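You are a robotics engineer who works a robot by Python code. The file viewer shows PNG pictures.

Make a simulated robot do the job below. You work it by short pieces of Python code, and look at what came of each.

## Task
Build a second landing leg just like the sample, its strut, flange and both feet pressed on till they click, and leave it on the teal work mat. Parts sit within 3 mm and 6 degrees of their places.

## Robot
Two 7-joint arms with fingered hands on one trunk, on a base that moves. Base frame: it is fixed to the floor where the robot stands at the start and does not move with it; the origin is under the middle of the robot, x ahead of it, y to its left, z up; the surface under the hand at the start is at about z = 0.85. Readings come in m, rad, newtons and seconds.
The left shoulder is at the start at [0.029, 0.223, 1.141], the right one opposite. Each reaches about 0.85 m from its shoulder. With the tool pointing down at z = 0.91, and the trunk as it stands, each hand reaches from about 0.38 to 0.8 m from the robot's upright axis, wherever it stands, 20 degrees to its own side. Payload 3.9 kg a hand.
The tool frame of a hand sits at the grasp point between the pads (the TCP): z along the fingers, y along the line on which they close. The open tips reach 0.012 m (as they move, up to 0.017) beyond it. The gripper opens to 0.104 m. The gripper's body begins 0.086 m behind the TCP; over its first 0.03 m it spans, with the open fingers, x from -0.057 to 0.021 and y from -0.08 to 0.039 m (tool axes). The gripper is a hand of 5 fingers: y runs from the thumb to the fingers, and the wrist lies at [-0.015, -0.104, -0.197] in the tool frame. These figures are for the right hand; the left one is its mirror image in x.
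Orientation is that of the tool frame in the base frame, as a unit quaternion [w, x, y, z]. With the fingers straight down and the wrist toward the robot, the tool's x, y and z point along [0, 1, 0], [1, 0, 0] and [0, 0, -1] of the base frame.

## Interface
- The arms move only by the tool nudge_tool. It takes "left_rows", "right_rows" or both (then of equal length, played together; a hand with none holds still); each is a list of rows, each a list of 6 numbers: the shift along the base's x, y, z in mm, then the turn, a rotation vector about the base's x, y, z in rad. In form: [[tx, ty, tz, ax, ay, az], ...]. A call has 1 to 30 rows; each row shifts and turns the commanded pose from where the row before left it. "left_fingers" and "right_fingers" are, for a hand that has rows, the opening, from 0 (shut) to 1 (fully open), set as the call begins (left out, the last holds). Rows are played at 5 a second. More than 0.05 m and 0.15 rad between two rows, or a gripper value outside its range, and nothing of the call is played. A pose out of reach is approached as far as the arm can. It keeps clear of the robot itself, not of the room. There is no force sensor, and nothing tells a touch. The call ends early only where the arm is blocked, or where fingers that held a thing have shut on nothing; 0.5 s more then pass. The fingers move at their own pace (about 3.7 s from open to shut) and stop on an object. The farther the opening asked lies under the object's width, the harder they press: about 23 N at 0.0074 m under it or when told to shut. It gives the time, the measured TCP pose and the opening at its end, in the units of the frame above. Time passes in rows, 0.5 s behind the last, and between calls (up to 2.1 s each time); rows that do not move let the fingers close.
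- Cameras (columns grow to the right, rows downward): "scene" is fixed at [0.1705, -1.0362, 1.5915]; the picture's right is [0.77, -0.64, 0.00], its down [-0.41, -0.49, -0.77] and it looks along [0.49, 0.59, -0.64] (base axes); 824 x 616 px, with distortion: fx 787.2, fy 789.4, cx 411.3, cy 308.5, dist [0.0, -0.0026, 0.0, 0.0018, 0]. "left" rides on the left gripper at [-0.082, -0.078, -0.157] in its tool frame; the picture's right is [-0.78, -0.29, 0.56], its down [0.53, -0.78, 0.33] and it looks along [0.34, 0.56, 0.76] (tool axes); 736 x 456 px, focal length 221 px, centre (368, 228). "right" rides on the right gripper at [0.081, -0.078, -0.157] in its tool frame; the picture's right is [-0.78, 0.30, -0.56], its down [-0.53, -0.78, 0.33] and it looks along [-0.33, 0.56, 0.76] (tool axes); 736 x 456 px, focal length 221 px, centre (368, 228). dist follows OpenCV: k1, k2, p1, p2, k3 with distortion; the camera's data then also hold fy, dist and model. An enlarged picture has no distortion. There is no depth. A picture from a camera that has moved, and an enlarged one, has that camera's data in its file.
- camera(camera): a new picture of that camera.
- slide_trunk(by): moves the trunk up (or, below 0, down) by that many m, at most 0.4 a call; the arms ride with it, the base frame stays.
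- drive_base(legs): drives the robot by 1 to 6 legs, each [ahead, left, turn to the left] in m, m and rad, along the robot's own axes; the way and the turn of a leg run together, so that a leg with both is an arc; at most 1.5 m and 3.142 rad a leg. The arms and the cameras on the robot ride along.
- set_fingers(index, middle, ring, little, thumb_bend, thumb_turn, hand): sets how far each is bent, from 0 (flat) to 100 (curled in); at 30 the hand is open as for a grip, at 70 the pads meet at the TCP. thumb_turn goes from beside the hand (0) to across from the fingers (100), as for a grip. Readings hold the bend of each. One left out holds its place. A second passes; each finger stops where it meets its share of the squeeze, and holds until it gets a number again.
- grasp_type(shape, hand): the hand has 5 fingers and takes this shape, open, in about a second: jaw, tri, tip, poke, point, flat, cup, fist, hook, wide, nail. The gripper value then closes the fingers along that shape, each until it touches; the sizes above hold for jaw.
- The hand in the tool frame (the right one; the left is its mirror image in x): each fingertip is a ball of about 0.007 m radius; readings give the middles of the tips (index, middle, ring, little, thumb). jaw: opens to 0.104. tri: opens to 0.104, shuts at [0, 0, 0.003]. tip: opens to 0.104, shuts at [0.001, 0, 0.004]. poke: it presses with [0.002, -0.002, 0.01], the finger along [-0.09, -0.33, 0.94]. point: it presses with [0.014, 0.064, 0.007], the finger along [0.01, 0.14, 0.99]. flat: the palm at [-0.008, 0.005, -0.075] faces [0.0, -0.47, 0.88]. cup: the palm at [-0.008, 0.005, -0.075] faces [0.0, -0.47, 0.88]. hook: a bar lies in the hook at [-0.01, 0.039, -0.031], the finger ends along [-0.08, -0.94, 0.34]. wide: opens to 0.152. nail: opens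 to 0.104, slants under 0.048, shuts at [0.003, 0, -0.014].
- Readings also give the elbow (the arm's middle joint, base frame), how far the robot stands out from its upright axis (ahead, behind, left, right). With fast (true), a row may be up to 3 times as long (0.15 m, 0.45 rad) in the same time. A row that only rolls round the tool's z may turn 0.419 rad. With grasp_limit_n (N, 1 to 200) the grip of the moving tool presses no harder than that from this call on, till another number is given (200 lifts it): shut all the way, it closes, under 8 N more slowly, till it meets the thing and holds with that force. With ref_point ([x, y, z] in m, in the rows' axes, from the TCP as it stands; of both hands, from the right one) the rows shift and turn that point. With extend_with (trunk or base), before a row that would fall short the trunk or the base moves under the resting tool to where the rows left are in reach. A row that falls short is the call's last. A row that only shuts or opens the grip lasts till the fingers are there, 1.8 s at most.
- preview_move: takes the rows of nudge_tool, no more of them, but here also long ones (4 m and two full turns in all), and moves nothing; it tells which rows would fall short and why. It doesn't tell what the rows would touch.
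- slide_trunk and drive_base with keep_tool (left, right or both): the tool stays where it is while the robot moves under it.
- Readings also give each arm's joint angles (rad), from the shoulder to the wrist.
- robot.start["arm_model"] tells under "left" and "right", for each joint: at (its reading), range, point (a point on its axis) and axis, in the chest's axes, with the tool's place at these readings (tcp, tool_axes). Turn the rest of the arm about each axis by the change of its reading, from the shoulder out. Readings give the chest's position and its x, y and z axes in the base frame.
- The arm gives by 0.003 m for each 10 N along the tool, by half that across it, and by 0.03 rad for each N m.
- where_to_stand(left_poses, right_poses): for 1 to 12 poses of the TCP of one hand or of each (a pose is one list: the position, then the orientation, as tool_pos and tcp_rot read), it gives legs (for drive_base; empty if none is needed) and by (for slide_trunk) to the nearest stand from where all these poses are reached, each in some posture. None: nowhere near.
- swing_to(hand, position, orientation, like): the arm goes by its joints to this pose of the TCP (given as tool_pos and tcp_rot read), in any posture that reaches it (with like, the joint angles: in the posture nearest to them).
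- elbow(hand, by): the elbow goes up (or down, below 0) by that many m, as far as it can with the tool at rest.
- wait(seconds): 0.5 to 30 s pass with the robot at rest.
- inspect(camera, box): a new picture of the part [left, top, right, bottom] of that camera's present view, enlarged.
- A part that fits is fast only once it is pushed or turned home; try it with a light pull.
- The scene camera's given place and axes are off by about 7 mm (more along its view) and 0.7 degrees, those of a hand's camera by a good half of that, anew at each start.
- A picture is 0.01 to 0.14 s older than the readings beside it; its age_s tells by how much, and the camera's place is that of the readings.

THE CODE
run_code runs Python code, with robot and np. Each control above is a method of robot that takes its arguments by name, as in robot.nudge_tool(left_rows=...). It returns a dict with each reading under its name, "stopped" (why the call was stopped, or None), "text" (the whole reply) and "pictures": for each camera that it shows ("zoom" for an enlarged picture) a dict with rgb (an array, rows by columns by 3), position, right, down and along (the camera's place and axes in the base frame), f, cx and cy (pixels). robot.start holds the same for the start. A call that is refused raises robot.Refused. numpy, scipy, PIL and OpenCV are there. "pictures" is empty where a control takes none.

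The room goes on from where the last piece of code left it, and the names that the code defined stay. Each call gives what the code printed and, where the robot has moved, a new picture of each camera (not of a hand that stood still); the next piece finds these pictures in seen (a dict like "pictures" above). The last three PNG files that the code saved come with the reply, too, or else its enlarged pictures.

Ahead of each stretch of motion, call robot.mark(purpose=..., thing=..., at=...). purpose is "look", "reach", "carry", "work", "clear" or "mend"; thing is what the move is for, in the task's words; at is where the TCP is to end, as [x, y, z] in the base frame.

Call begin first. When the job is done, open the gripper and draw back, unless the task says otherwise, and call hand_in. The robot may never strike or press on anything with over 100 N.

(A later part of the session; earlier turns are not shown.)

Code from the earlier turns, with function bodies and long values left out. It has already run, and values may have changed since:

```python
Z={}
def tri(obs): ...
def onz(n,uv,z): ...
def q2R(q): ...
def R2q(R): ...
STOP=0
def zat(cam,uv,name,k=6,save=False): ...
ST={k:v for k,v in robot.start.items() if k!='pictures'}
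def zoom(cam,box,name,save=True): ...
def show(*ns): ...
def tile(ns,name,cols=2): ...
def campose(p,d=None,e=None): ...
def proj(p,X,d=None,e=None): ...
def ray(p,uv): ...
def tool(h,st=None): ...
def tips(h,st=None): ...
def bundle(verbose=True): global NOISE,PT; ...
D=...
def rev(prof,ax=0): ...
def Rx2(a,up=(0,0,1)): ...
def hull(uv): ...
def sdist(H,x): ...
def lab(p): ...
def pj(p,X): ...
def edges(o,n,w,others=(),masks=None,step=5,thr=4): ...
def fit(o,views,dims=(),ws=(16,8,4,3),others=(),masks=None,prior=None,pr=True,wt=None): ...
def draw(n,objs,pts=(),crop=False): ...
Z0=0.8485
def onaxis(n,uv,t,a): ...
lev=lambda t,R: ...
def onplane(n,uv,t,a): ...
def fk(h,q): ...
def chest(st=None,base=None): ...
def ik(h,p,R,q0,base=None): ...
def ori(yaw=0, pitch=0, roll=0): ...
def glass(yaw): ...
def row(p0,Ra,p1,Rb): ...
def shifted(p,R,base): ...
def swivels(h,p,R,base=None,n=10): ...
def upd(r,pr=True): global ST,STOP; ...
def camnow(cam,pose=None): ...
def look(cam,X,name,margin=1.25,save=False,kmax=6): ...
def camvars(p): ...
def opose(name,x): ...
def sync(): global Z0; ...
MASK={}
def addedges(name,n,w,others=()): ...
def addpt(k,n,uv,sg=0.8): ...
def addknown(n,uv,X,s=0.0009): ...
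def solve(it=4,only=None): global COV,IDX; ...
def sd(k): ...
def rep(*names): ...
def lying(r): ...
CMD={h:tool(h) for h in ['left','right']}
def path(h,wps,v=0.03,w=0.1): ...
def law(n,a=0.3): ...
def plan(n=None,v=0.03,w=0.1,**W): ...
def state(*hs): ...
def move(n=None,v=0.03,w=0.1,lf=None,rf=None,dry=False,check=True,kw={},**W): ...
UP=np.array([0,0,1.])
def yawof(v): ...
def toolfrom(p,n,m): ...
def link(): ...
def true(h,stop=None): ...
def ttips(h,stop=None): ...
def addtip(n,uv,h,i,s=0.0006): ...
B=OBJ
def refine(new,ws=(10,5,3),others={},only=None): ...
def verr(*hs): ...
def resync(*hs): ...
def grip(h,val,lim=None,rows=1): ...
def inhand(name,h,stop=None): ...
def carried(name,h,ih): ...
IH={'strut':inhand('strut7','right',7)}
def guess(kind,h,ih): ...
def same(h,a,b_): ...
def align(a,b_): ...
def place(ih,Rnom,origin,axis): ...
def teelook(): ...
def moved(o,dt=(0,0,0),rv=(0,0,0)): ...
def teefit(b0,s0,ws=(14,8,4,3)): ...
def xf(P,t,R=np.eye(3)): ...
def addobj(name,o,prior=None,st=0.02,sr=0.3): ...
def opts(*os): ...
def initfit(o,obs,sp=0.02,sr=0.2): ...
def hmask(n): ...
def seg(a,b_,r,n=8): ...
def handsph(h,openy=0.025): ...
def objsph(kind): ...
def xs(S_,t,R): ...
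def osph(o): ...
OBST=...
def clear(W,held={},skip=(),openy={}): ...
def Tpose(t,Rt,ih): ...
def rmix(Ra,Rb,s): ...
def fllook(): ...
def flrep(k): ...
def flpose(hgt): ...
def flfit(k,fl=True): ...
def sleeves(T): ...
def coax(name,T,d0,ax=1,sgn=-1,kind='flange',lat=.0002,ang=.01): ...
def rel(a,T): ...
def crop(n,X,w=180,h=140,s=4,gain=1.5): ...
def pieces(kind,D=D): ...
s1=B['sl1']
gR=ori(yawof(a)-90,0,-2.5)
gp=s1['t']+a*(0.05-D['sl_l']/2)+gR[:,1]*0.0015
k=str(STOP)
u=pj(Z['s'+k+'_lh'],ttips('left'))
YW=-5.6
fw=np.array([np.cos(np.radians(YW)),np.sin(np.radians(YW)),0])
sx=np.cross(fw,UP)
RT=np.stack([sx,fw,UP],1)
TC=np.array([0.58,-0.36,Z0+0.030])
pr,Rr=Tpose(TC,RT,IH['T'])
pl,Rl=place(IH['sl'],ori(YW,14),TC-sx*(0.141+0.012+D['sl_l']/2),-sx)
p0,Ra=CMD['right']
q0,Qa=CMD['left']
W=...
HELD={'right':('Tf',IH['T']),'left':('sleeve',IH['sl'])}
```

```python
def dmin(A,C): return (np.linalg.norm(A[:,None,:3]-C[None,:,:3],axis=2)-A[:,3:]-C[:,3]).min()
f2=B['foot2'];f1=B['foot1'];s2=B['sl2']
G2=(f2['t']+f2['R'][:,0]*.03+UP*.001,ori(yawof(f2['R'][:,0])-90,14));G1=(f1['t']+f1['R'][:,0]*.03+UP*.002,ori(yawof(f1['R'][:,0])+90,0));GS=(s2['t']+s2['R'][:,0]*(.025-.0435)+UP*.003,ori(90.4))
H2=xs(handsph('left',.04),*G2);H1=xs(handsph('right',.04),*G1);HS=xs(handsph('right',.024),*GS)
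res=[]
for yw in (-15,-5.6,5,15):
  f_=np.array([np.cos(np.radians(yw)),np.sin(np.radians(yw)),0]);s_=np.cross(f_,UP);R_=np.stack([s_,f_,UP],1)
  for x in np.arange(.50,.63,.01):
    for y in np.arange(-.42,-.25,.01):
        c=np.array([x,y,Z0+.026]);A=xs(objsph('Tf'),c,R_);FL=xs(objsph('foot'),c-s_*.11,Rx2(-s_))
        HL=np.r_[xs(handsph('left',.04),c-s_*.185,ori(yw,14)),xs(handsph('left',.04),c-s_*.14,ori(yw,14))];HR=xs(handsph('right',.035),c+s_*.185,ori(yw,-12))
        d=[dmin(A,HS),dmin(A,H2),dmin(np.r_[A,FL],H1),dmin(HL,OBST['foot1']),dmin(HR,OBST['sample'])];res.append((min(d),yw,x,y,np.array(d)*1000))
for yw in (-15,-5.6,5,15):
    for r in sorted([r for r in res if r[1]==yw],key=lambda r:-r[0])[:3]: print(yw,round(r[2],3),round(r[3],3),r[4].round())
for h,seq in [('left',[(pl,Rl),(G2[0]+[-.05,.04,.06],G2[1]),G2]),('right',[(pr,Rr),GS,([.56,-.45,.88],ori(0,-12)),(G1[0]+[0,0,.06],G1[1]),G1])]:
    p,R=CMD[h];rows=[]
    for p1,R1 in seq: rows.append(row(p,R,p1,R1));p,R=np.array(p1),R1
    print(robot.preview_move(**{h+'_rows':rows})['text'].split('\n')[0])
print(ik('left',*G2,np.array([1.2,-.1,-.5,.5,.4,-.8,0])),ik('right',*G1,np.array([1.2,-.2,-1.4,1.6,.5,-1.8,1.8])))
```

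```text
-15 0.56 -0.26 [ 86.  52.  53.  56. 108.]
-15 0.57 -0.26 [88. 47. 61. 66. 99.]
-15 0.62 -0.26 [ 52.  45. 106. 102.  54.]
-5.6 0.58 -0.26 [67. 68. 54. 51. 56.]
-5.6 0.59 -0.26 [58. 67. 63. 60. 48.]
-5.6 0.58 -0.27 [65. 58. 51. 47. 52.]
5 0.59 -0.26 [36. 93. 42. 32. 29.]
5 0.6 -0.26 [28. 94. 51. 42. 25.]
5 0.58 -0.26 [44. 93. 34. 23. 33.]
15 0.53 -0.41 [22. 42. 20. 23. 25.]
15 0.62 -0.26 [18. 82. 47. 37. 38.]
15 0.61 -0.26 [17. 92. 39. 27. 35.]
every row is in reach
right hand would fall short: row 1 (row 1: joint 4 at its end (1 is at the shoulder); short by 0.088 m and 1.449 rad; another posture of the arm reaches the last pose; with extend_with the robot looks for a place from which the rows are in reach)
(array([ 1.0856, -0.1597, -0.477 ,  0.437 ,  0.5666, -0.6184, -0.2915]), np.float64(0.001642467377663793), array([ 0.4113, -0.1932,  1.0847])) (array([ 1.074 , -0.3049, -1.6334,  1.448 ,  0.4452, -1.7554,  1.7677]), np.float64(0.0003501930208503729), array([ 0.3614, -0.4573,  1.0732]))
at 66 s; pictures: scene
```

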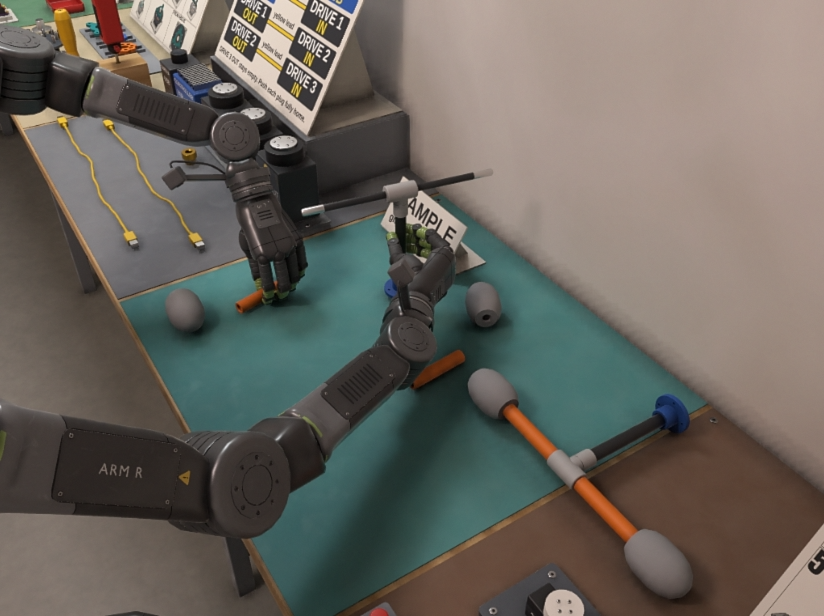

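```python
wr=G2[0]+G2[1]@[.015,-.104,-.197];FA=np.r_[seg([.41,-.2,1.085],wr,.042,12),H2];res=[]
for yw in (-20,-15,-10,-5.6,0,5,10,15,20):
  f_=np.array([np.cos(np.radians(yw)),np.sin(np.radians(yw)),0]);s_=np.cross(f_,UP);R_=np.stack([s_,f_,UP],1)
  for x in np.arange(.47,.62,.01):
    for y in np.arange(-.44,-.30,.01):
        c=np.array([x,y,Z0+.026]);A=xs(objsph('Tf'),c,R_);FL=xs(objsph('foot'),c-s_*.11,Rx2(-s_))
        HL=np.r_[xs(handsph('left',.03),c-s_*.18,ori(yw,14)),xs(handsph('left',.038),c-s_*.14,ori(yw,14)),xs(objsph('foot'),c-s_*.15,Rx2(-s_))];HR=xs(handsph('right',.035),c+s_*.18,ori(yw,-12))
        d=[dmin(A,HS),dmin(A,H2),dmin(np.r_[A,FL],H1),dmin(HL,OBST['foot1']),dmin(HR,OBST['sample']),dmin(FA,xs(handsph('right',.014),c+s_*.05,ori(yw+8,-12)))-.02];res.append((min(d),yw,x,y,np.array(d)*1000))
for yw in (-20,-15,-10,-5.6,0,5,10,15,20):
    for r in sorted([r for r in res if r[1]==yw],key=lambda r:-r[0])[:2]: print(yw,round(r[2],3),round(r[3],3),r[4].round())
```

```text
-20 0.47 -0.42 [ 13. 100.  37.  36. 192.  64.]
-20 0.47 -0.43 [ 10. 104.  46.  45. 194.  73.]
-15 0.57 -0.44 [ 11.  67. 100.  95.  87.  47.]
-15 0.56 -0.44 [ 9. 71. 93. 90. 96. 53.]
-10 0.55 -0.44 [ 8. 61. 74. 77. 88. 60.]
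-10 0.56 -0.44 [ 7. 57. 81. 82. 78. 54.]
-5.6 0.56 -0.38 [13. 10. 43. 45. 56.  9.]
-5.6 0.55 -0.38 [ 7. 20. 34. 37. 66. 14.]
0 0.55 -0.38 [17. 22. 21. 22. 49. 21.]
0 0.56 -0.38 [25. 12. 29. 31. 40. 17.]
5 0.55 -0.39 [21. 22. 15. 19. 34. 29.]
5 0.55 -0.4 [15. 23. 20. 27. 35. 33.]
10 0.55 -0.4 [22. 22. 15. 22. 20. 29.]
10 0.55 -0.41 [13. 24. 23. 27. 21. 34.]
15 0.54 -0.42 [14. 34. 30. 19. 18. 41.]
15 0.53 -0.42 [12. 44. 30. 15. 28. 47.]
20 0.47 -0.43 [18. 92. 71. 22. 69. 90.]
20 0.48 -0.43 [17. 90. 64. 16. 59. 83.]
at 66 s; pictures: none, as the robot has not moved
```

```python
YW=1.0;fw=np.array([np.cos(np.radians(YW)),np.sin(np.radians(YW)),0]);sx=np.cross(fw,UP);RT=np.stack([sx,fw,UP],1);TC=np.array([0.552,-0.382,Z0+0.030])
pr,Rr=Tpose(TC,RT,IH['T']);pl,Rl=place(IH['sl'],ori(YW,14),TC-sx*(0.141+0.012+D['sl_l']/2),-sx);print(pr,pl)
W={'right':[(p0+[-.018,-.008,.028],rmix(Ra,Rr,.06)),(p0*.4+pr*.6+[0,-.005,.06],rmix(Ra,Rr,.6)),(pr+[0,-.004,.03],rmix(Ra,Rr,.97)),(pr,Rr)],
   'left':[(q0+[0,.006,.025],rmix(Qa,Rl,.05)),(pl+[0.012,.02,.02],rmix(Qa,Rl,.8)),(pl,Rl)]}
clear(W,HELD,openy={'left':.014,'right':.014})
robot.mark(purpose='carry',thing='left orange sleeve to the left end of the cross bar',at=list(pl))
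move(**W);print(ST['left_fingertips'],ST['right_fingertips'])
def matelook(T,P,side):
    k=str(STOP);tip=T['t']+T['R'][:,0]*side*0.141
    for c in ['left','right','scene']:
        look(c,np.r_[opts(P),[tip-T['R'][:,0]*side*0.05]],c[0]+k+'_m',1.15)
        look(c,xf(np.array([[side*.12,0,0],[-side*.05,0,0],[0,.05,0],[0,-.015,0.01]]),T['t'],T['R']),c[0]+k+'_T',1.15)
    link();solve(2)
    for c in 'lr':
        for e in ['_m','_T']: MASK[c+k+e]=hmask(c+k+e)
    return k
k=matelook(guess('Tf','right',IH['T']),guess('sleeve','left',IH['sl']),-1)
addobj('T'+k,dict(carried('T25','right',IH['T']),kind='Tf'));addobj('P'+k,carried('sl1','left',IH['sl']))
tile([draw(c+k+e,[B['T'+k],B['P'+k]]) for c in 'lrs' for e in ['_m','_T']],'t1');print(k)
```

```text
[ 0.6248 -0.3782  0.881 ] [ 0.5472 -0.1789  0.8825]
left-mat -3@0.00; left_load-mat 0@0.00; right_load-mat 5@1.00; right_load-left_load 10@1.00; left_load-right_load 10@1.00; right-mat 16@1.00; right-sl2 22@0.00; left-foot1 24@1.00; right-foot2 32@0.00; left-right_load 42@1.00; right_load-left 42@1.00; right_load-sign 43@0.00
right p [ 0.6263 -0.3789  0.8817] err mm [ 1.5 -0.7  0.7] rot mrad [-2.  3.  2.] w 0.0057 bend [69.0, 68.0, 69.0, 71.0, 65.0, 100.0] elb [0.3887, -0.6151, 1.1289] q [1.267, 0.159, -1.381, 0.848, 1.773, -1.239, -1.189]
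left p [ 0.5486 -0.1779  0.8806] err mm [ 1.4  1.  -1.9] rot mrad [-2.  2.  1.] w 0.0121 bend [65.0, 67.0, 70.0, 69.0, 65.0, 100.0] elb [0.3148, 0.1429, 1.1284] q [1.059, 1.012, -1.611, 2.169, 0.143, -1.077, 1.45]
[[-0.0047, 0.0138, 0.0043], [0.0105, 0.0113, 0.0035], [0.0283, 0.0091, -0.0001], [0.0423, 0.0103, -0.0126], [0.0016, -0.0142, 0.0026]] [[0.007, 0.009, 0.003], [-0.0107, 0.009, 0.0044], [-0.0268, 0.0096, -0.0008], [-0.0428, 0.0055, -0.0124], [-0.0005, -0.0153, 0.0038]]
35
at 71 s; pictures: scene, right, left, t1.png
```

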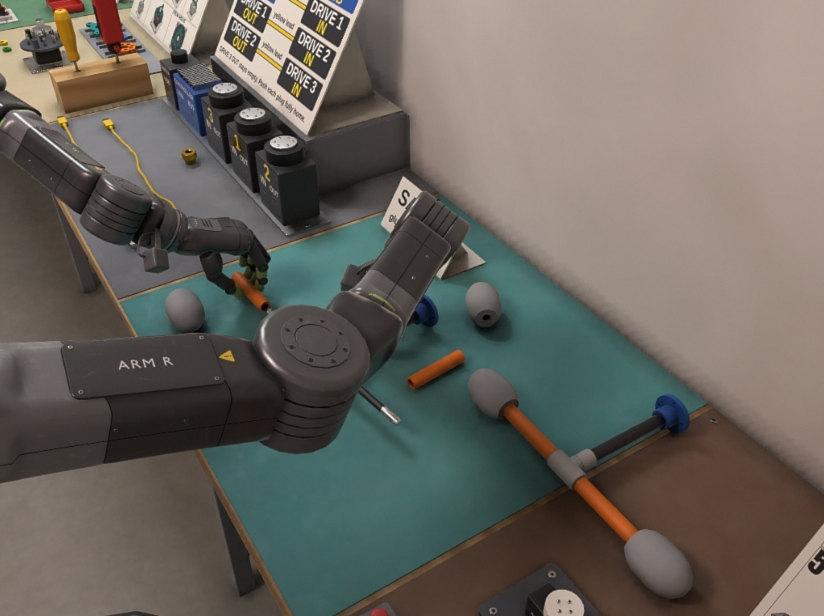

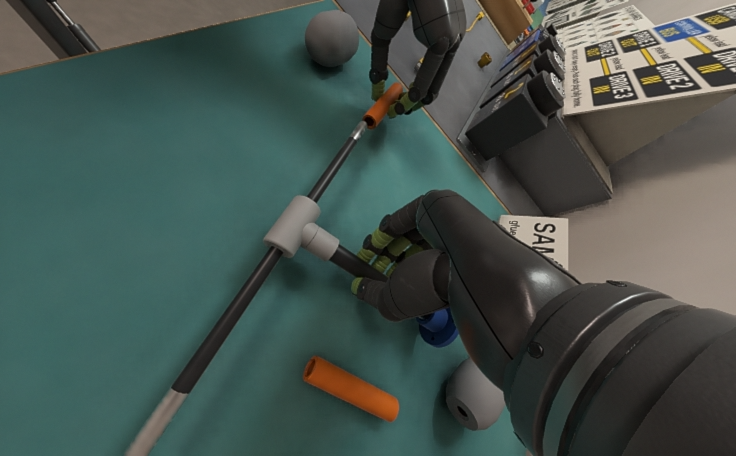

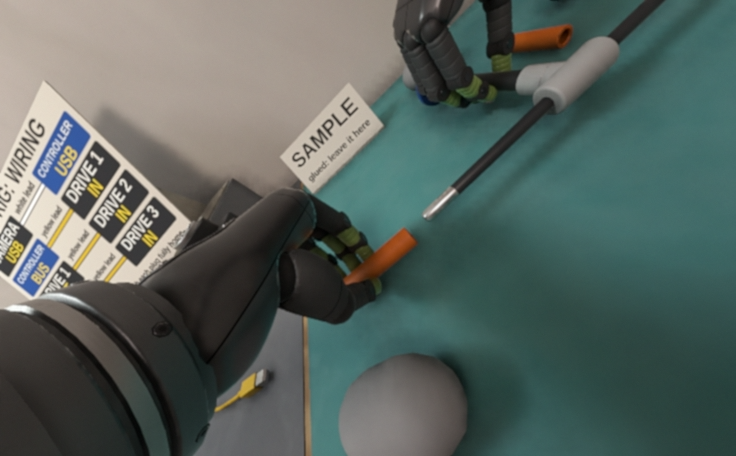

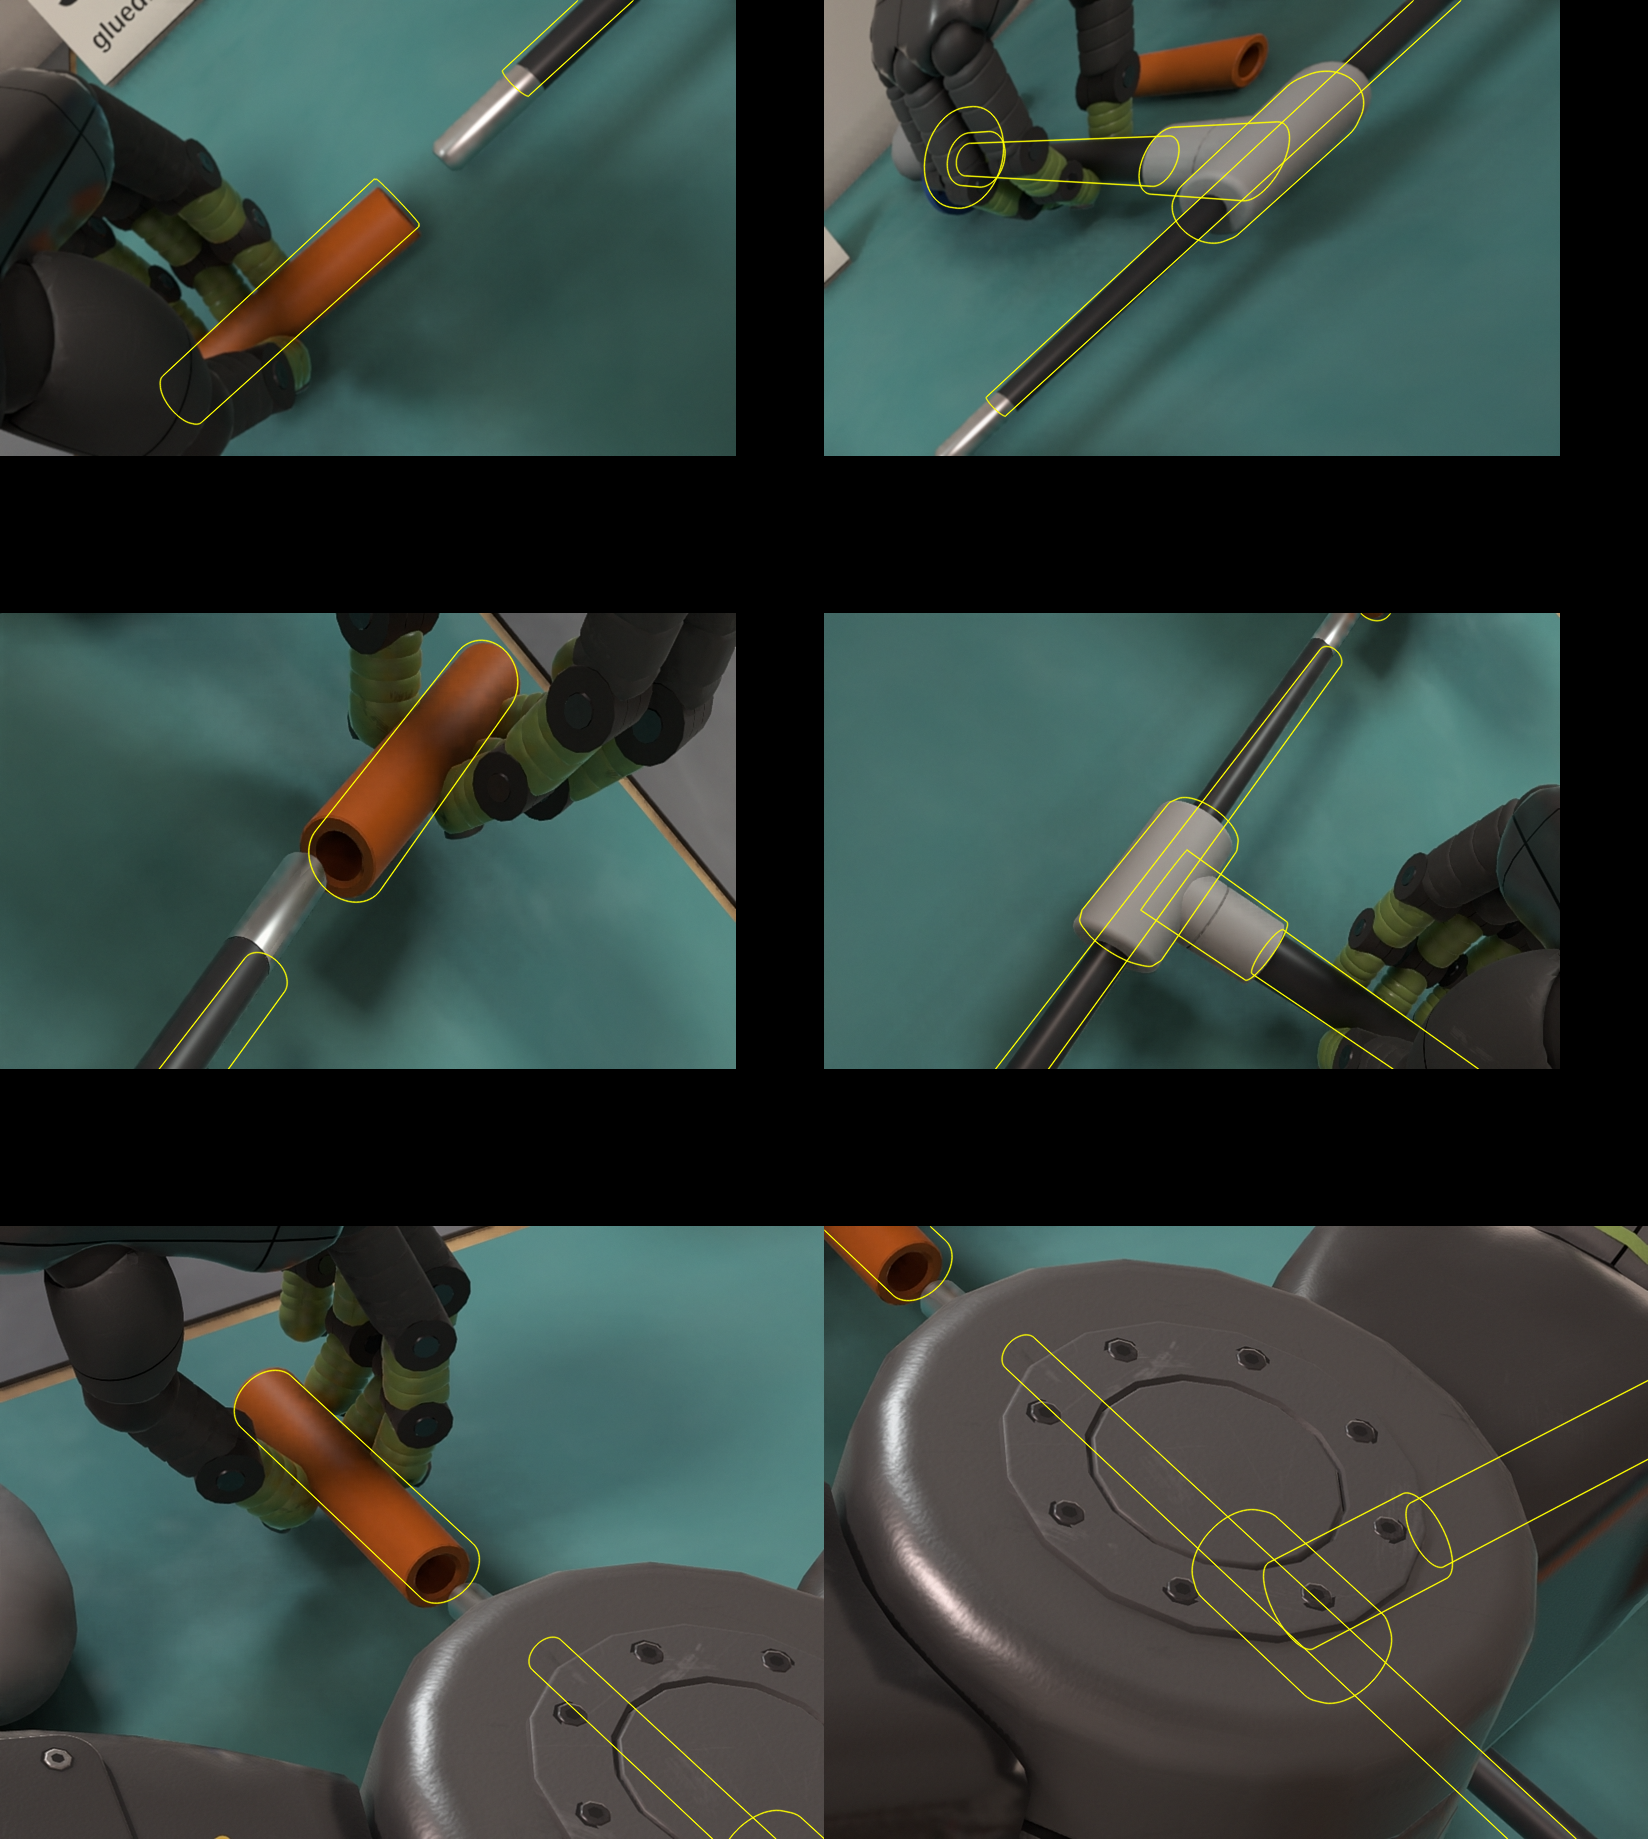

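```python
o=initfit(B['T35'],[((-.11,0,0),'l35_m',(531,78)),((-.11,0,0),'r35_m',(247,345)),((-.11,0,0),'r35_T',(499,34)),((0,0,0),'r35_T',(330,272)),((0,0,0),'l35_T',(448,147))])
addobj('T35',o)
MASK['l35_T']+=[(40,0,275,225),(255,0,315,142)];MASK['r35_m']+=[(345,0,425,135),[(435,170),(520,80),(600,90),(500,230),(440,230)]]
MASK['s35_m']=[[(195,200),(250,190),(325,270),(280,310),(200,280)],(445,350,824,613)]
look('right',opts(B['sl2']),'r35_sl2');look('left',opts(B['foot1']),'l35_f1');look('right',opts(B['foot1']),'r35_f1');look('scene',B['T35']['t']+sx*.11,'s35_T');MASK['s35_T']=[(0,0,310,613),(0,0,824,130)]
refine({'T35':['l35_m','l35_T','r35_m','r35_T','s35_T'],'P35':['l35_m','r35_m','s35_m'],'sl2':['r35_sl2'],'foot1':['l35_f1','r35_f1']},ws=(12,7,4,3))
def materep(k,side,hT='right',hP='left'):
    T=B['T'+k];P=B['P'+k];a=P['R'][:,0];e=P['t']-a*(D['sl_l']/2 if P['kind']=='sleeve' else 0)
    print('T',T['t'],T['R'][:,0],T['R'][:,1]);print('mouth in T frame',((e-T['t'])@T['R']*1000).round(2),'axis',(a@T['R']).round(3));verr()
    ih=inhand('P'+k,hP);print('P in hand',ih[0],ih[1][:,0]);return ih
IH['sl']=materep('35',-1);IH['T']=inhand('T35','right');print(IH['T'][0]+IH['T'][1][:,1]*.072)
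print('tip',onaxis('l35_m',(443,160),B['T35']['t'],B['T35']['R'][:,0]))
tile([draw(n,[B['T35'],B['P35']]) for n in ['l35_m','r35_m']],'t1')
```

```text
init res 3.4195783756943285
T35 l35_m 44 med px 0.24 | T35 l35_T 244 med px 0.18 | T35 r35_m 66 med px 0.16 | T35 r35_T 282 med px 0.2 | T35 s35_T 66 med px 0.54 | P35 l35_m 92 med px 0.27 | P35 r35_m 88 med px 0.14 | P35 s35_m 107 med px 0.17 | sl2 r35_sl2 263 med px 0.26 | foot1 l35_f1 198 med px 0.53 | foot1 r35_f1 198 med px 0.46 | cost 1769
T [ 0.5525 -0.3845  0.883 ] [ 0.0543 -0.9985 -0.0059] [ 0.9982  0.0545 -0.0255]
mouth in T frame [-157.16    4.04   -6.39] axis [-0.997  0.071  0.006]
left true [ 0.5478 -0.1785  0.8807] -cmd [ 0.5  0.4 -1.7] [-1.2  3.1  2.9]
right true [ 0.6258 -0.3777  0.8819] -cmd [1.  0.5 0.9] [-1.3  2.4  0.5]
P in hand [-0.0049  0.0011  0.0032] [ 0.9812 -0.1881 -0.0444]
[ 0.0017 -0.0027  0.001 ]
tip (np.float64(-0.14013449620412158), np.float64(0.0004352325075561448))
at 71 s; pictures: t1.png
```

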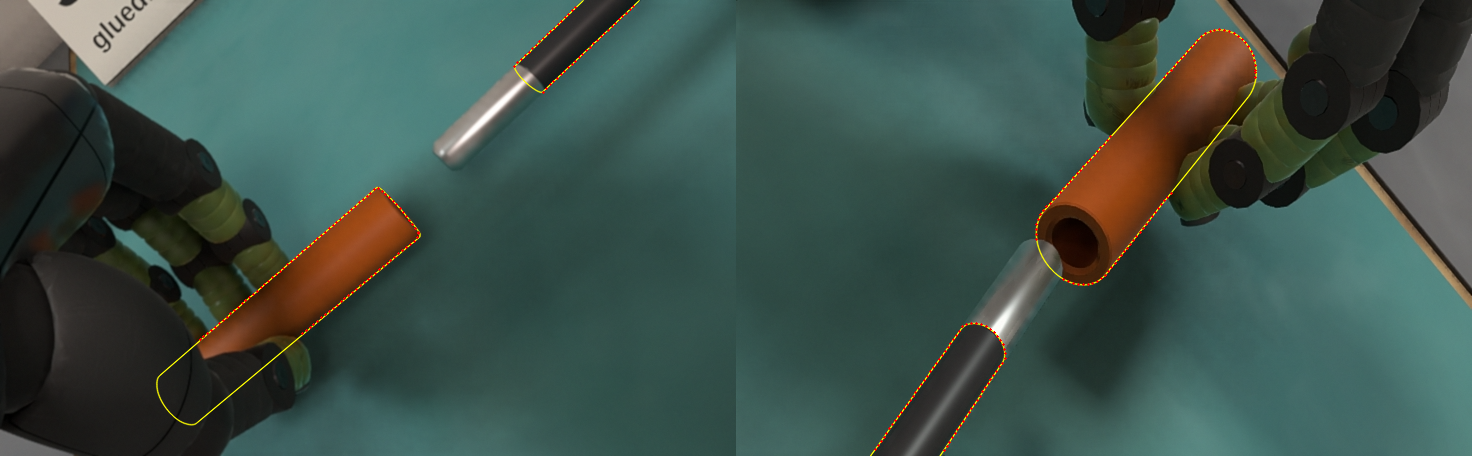

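```python
resync();T=B['T35'];u=T['R'][:,0];Rn=CMD['left'][1]
def slpose(s): return place(IH['sl'],Rn,T['t']-u*(s+D['sl_l']/2),-u)
HELD={'right':('Tf',IH['T']),'left':('sleeve',IH['sl'])}
clear({'left':[slpose(.144),slpose(.025)]},HELD,openy={'left':.014,'right':.024})
robot.mark(purpose='carry',thing='left orange sleeve onto the cross bar',at=list(slpose(.025)[0]))
move(left=[slpose(.146),slpose(.140),slpose(.122)],n=8)
def mate2(side,hT,ihT,hP,ihP,kind,anchors,extra={}):
    k=matelook(guess('Tf',hT,ihT),guess(kind,hP,ihP),side)
    addobj('T'+k,dict(carried('T25',hT,ihT),kind='Tf'));addobj('P'+k,dict(carried('sl1',hP,ihP),kind=kind))
    return k
k=mate2(-1,'right',IH['T'],'left',IH['sl'],'sleeve',None)
tile([draw(n%k,[B['T'+k],B['P'+k]]) for n in ['l%s_m','r%s_m']],'t1')
```

```text
left_load-right_load -14@1.00; left-right_load -4@0.65; left-mat 15@0.00; left_load-mat 18@0.00; left-foot1 23@0.00; left-right 28@1.00
left p [ 0.5432 -0.2134  0.8883] err mm [0.9 0.6 1.5] rot mrad [-0.  2. -6.] w 0.0121 bend [65.0, 67.0, 70.0, 69.0, 65.0, 100.0] elb [0.3412, 0.1122, 1.1123] q [1.07, 0.878, -1.606, 2.178, 0.152, -1.267, 1.513]
at 73 s; pictures: scene, left, t1.png
```

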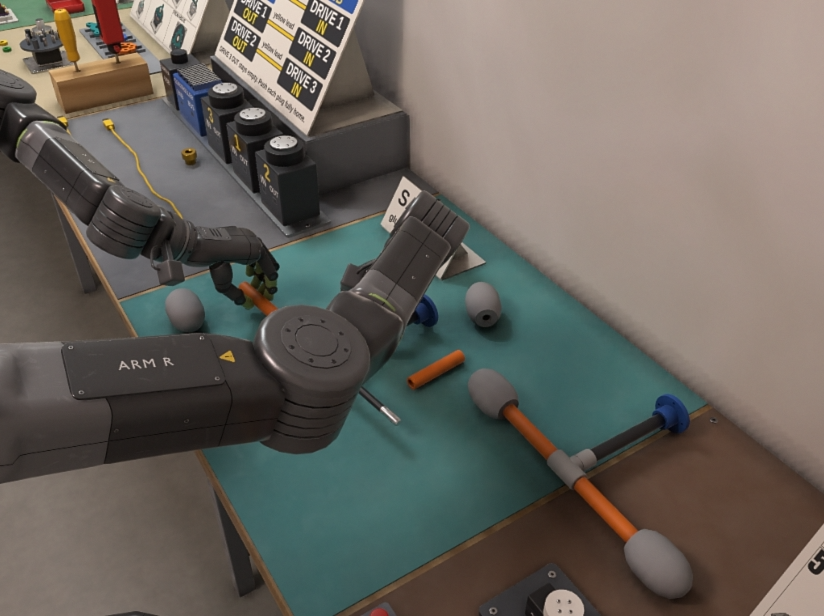

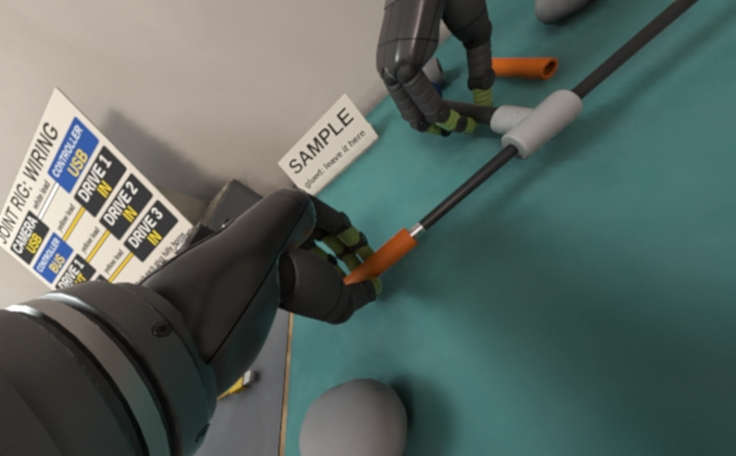

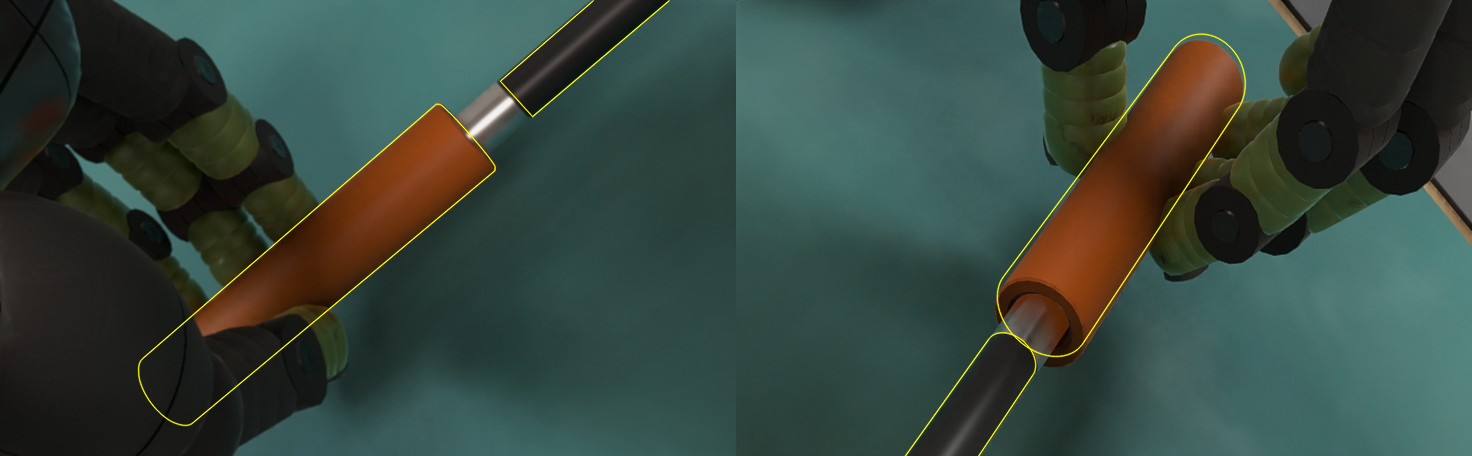

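```python
move(left=[slpose(.0245)],n=9)
pl,Rl=CMD['left'];pr,Rr=CMD['right']
robot.mark(purpose='carry',thing='leg lowered till the flange rests on the mat',at=list(pr-UP*.003))
move(left=[(pl-UP*.003,Rl)],right=[(pr-UP*.003,Rr)],n=2);print(ST['left_fingertips'])
k=mate2(-1,'right',IH['T'],'left',IH['sl'],'sleeve',None)
look('right',opts(B['sl2']),'r%s_sl2'%k);look('left',opts(B['foot1']),'l%s_f1'%k);look('right',opts(B['foot1']),'r%s_f1'%k)
tile([draw(n%k,[B['T'+k],B['P'+k]]) for n in ['l%s_T','r%s_m']],'t1')
```

```text
left p [ 0.5471 -0.3116  0.8874] err mm [-0.5 -0.2  1.2] rot mrad [-0.  2. -4.] w 0.0114 bend [65.0, 67.0, 70.0, 69.0, 64.0, 100.0] elb [0.3915, 0.025, 1.0837] q [1.075, 0.555, -1.59, 2.037, 0.168, -1.449, 1.534]
left p [ 0.5474 -0.3107  0.8836] err mm [-0.2  0.7  0.4] rot mrad [ 0.  2. -7.] w 0.0109 bend [65.0, 67.0, 70.0, 69.0, 64.0, 100.0] elb [0.3874, 0.0271, 1.0813] q [1.068, 0.559, -1.592, 2.033, 0.159, -1.442, 1.536]
right p [ 0.6249 -0.3769  0.8781] err mm [-0.9  0.8 -0.8] rot mrad [-0.  0.  1.] w 0.0053 bend [69.0, 68.0, 69.0, 71.0, 65.0, 100.0] elb [0.3908, -0.6125, 1.1257] q [1.262, 0.159, -1.379, 0.848, 1.772, -1.236, -1.192]
[[-0.0067, 0.0135, 0.0039], [0.0118, 0.0116, 0.0029], [0.0281, 0.0087, -0.0009], [0.0423, 0.0103, -0.0126], [0.0001, -0.0142, 0.0026]]
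at 77 s; pictures: scene, right, left, t1.png
```

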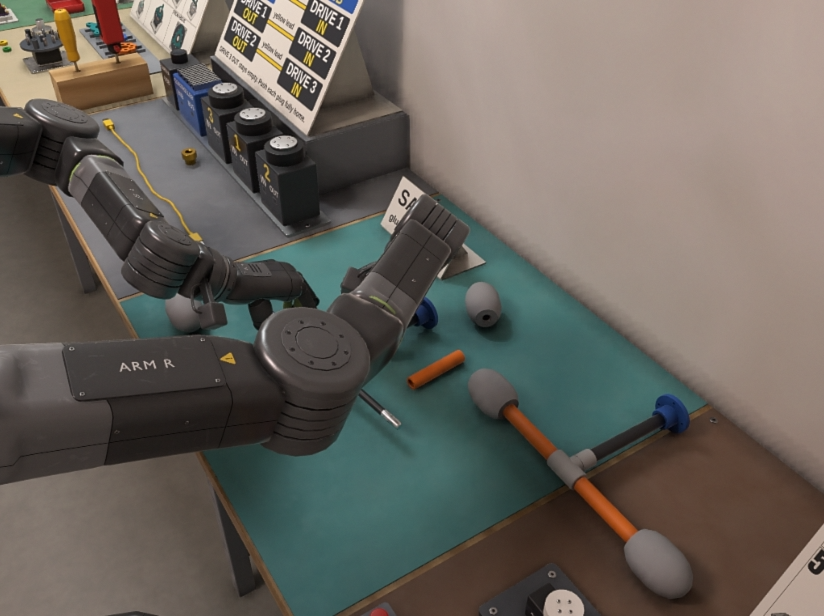

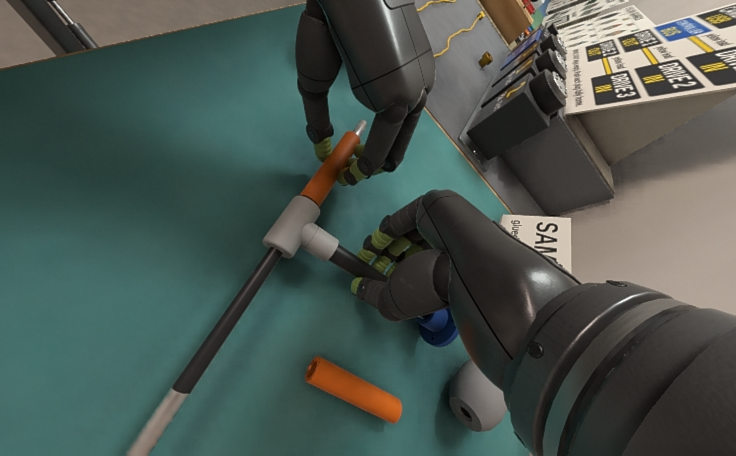

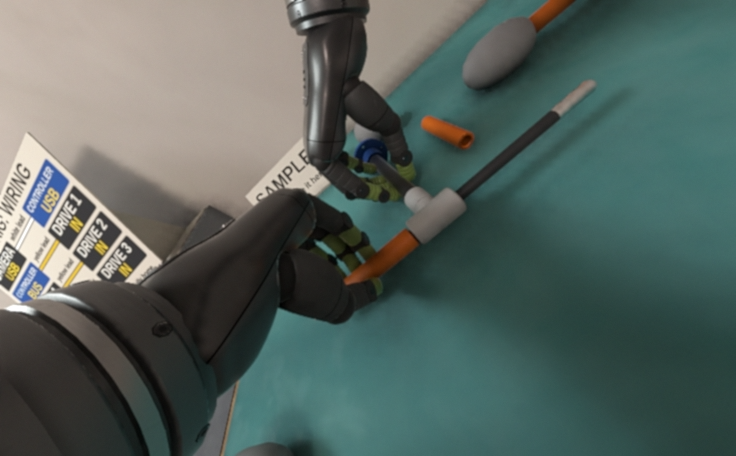

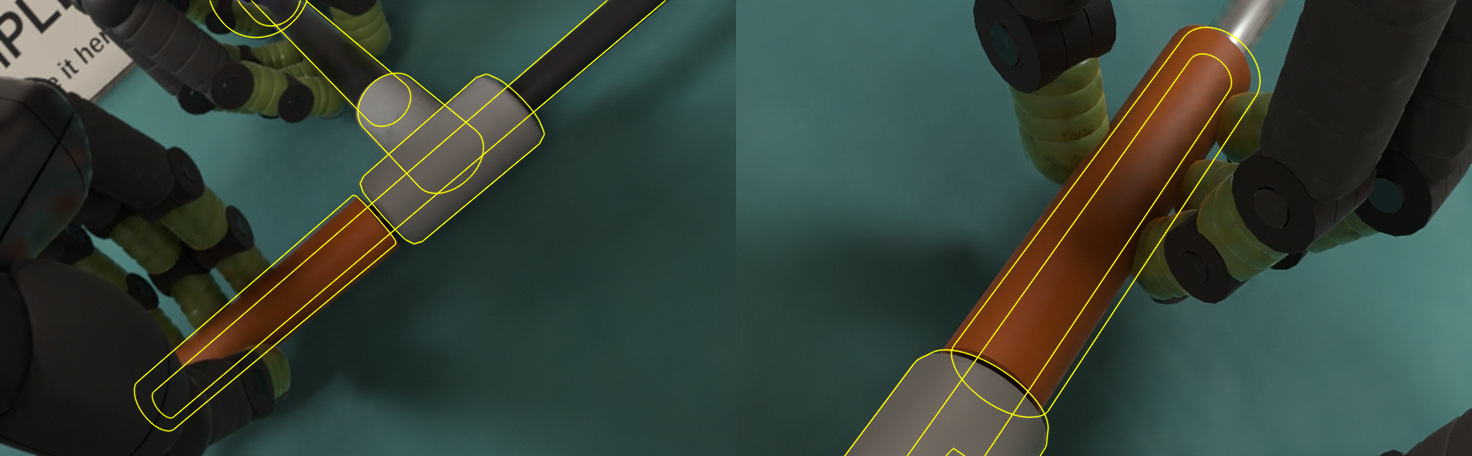

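```python
refine({'sl2':['r%s_sl2'%k],'foot1':['r%s_f1'%k]} if False else {'sl2':['r%s_sl2'%k]},ws=(16,7,3));resync('right')
s2=B['sl2'];a=s2['R'][:,0];gR=ori(yawof(a)+90,0,2.5);gp=s2['t']+a*(0.032-D['sl_l']/2)+gR[:,1]*0.001;gp[2]=Z0+0.034
pr,Rr=CMD['right']
robot.mark(purpose='clear',thing='strut',at=list(pr+UP*.03))
grip('right',0.32)
robot.mark(purpose='reach',thing='right orange sleeve',at=list(gp))
OBST['T']=osph(B['T'+k])
W={'right':[(pr+[.002,-.002,.028],Rr),((pr+gp)/2*[1,1,0]+[0,0,Z0+.068],rmix(Rr,gR,.5)),(gp+[0,.002,.014],gR),(gp,gR)]};clear(W,openy={'left':.014,'right':.024})
move(n=9,**W);k=str(STOP)
look('right',opts(s2),'r'+k+'_sl',1.3);look('left',opts(s2),'l'+k+'_sl',1.3);look('left',opts(B['T38'])[:1300],'l'+k+'_T',1.1);link()
MASK['r'+k+'_sl']=hmask('r'+k+'_sl');refine({'sl2':['r'+k+'_sl']},ws=(16,6,3));verr()
tile([draw(n,[s2,B['T38']],ttips('right')) for n in ['r'+k+'_sl','l'+k+'_T']],'t1')
```

```text
sl2 r38_sl2 263 med px 0.28 | cost 1793
right p [ 0.6253 -0.3772  0.8785] err mm [ 0.1  0.9 -0.2] rot mrad [-2. -1. -2.] w 0.0328 bend [57.0, 57.0, 57.0, 57.0, 56.0, 100.0] elb [0.3898, -0.6129, 1.1255] q [1.262, 0.157, -1.379, 0.846, 1.77, -1.237, -1.192]
[[0.0063, 0.0243, 0.0042], [-0.0111, 0.0225, 0.0044], [-0.0279, 0.0242, 0.0005], [-0.042, 0.0262, -0.0115], [-0.0001, -0.0252, 0.0033]]
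right-T 4@0.00; right-mat 13@0.00; right-sl2 13@1.00; right-sample 24@1.00; right-left 26@0.08
right p [ 0.66   -0.4601  0.8845] err mm [0.6 0.2 0.4] rot mrad [ 2. -2.  6.] w 0.033 bend [57.0, 57.0, 57.0, 57.0, 56.0, 100.0] elb [0.386, -0.6242, 1.1305] q [1.272, 0.19, -1.279, 0.564, 1.871, -1.344, -1.433]
sl2 r40_sl 120 med px 0.14 | cost 1801
left true [ 0.5465 -0.3112  0.8839] -cmd [-1.2  0.2  0.6] [ 1.8  4.  -5. ]
right true [ 0.6595 -0.4604  0.8842] -cmd [ 0.1 -0.1  0.2] [ 2.9 -0.4  5.2]
at 81 s; pictures: scene, right, t1.png
```

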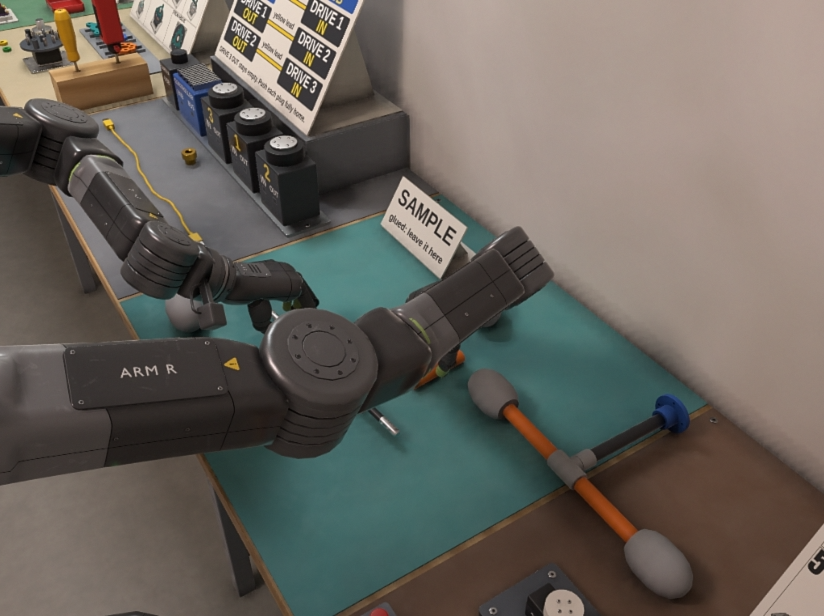

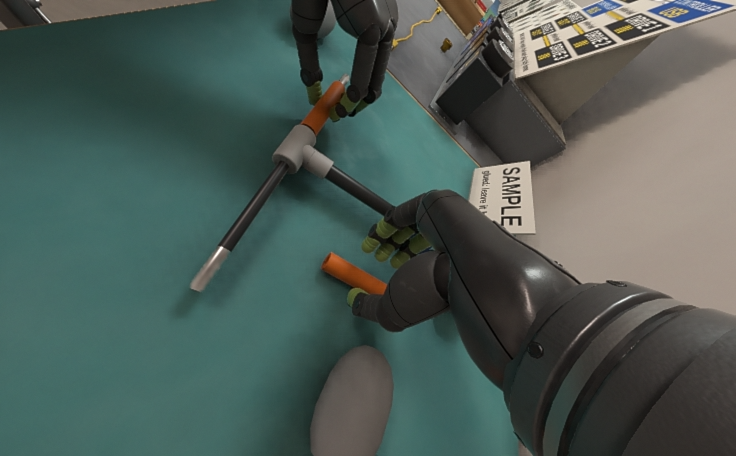

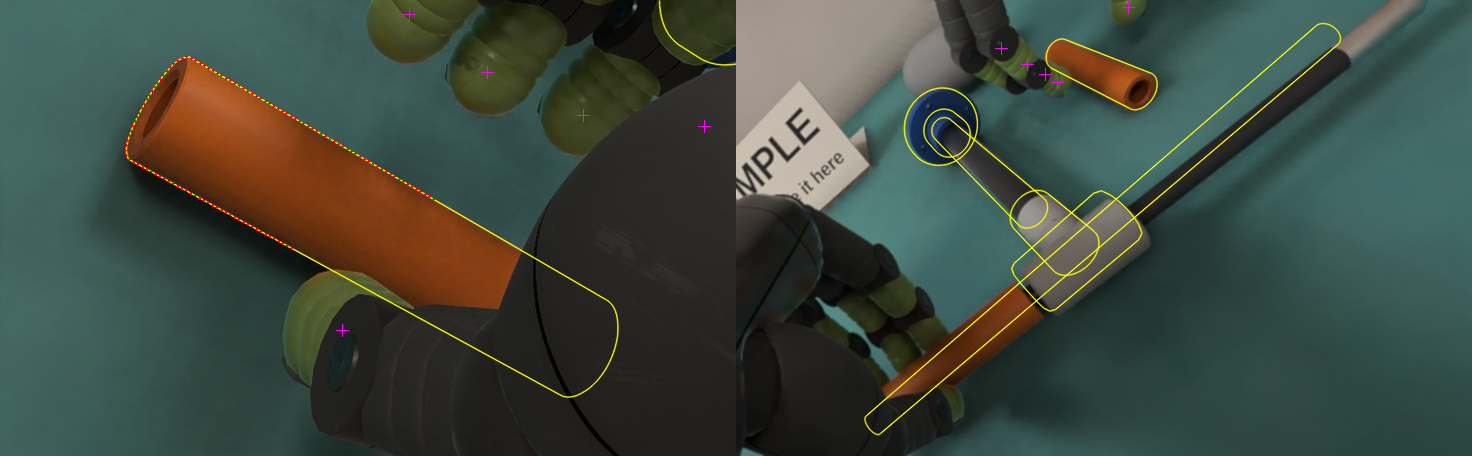

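```python
resync('right');gp[2]=Z0+0.0106
robot.mark(purpose='reach',thing='right orange sleeve',at=list(gp))
move(right=[(gp,gR)],n=4);grip('right',0.0);k=str(STOP)
T0=moved(B['T38'],(0,-.001,-.003),(0.05,-.015,0))
look('right',opts(s2),'r'+k+'_sl',1.5);look('left',opts(s2),'l'+k+'_sl',1.3);look('left',opts(T0),'l'+k+'_T',1.1);look('right',opts(T0)[:640],'r'+k+'_T',1.1);look('scene',T0['t']+sx*.11,'s'+k+'_T');link();solve(2);same('left',40,int(k))
for n in ['r%s_sl','l%s_T','r%s_T']: MASK[n%k]=hmask(n%k)
addobj('T'+k,T0);addobj('P'+k,moved(s2,(0,-.002,0),(0,0,-.15)))
tile([draw(n%k,[B['P'+k],B['T'+k]]) for n in ['r%s_sl','l%s_sl','l%s_T','r%s_T']],'t1');print(k)
```

```text
right p [ 0.6597 -0.4591  0.862 ] err mm [0.3 1.2 1.3] rot mrad [ 0. -6. -3.] w 0.0332 bend [57.0, 58.0, 57.0, 57.0, 57.0, 100.0] elb [0.3893, -0.6115, 1.1236] q [1.243, 0.154, -1.271, 0.49, 1.857, -1.321, -1.482]
right p [ 0.6596 -0.4594  0.8618] err mm [0.2 0.9 1.1] rot mrad [-4. -8. -1.] w 0.0116 bend [67.0, 68.0, 70.0, 70.0, 63.0, 100.0] elb [0.3867, -0.6142, 1.1213] q [1.243, 0.159, -1.272, 0.501, 1.855, -1.319, -1.478]
[[0.0035, 0.0116, 0.0036], [-0.0112, 0.0112, 0.0031], [-0.0278, 0.0093, -0.0014], [-0.0441, 0.009, -0.0134], [0.002, -0.0152, 0.0015]]
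42
at 84 s; pictures: scene, right, t1.png
```

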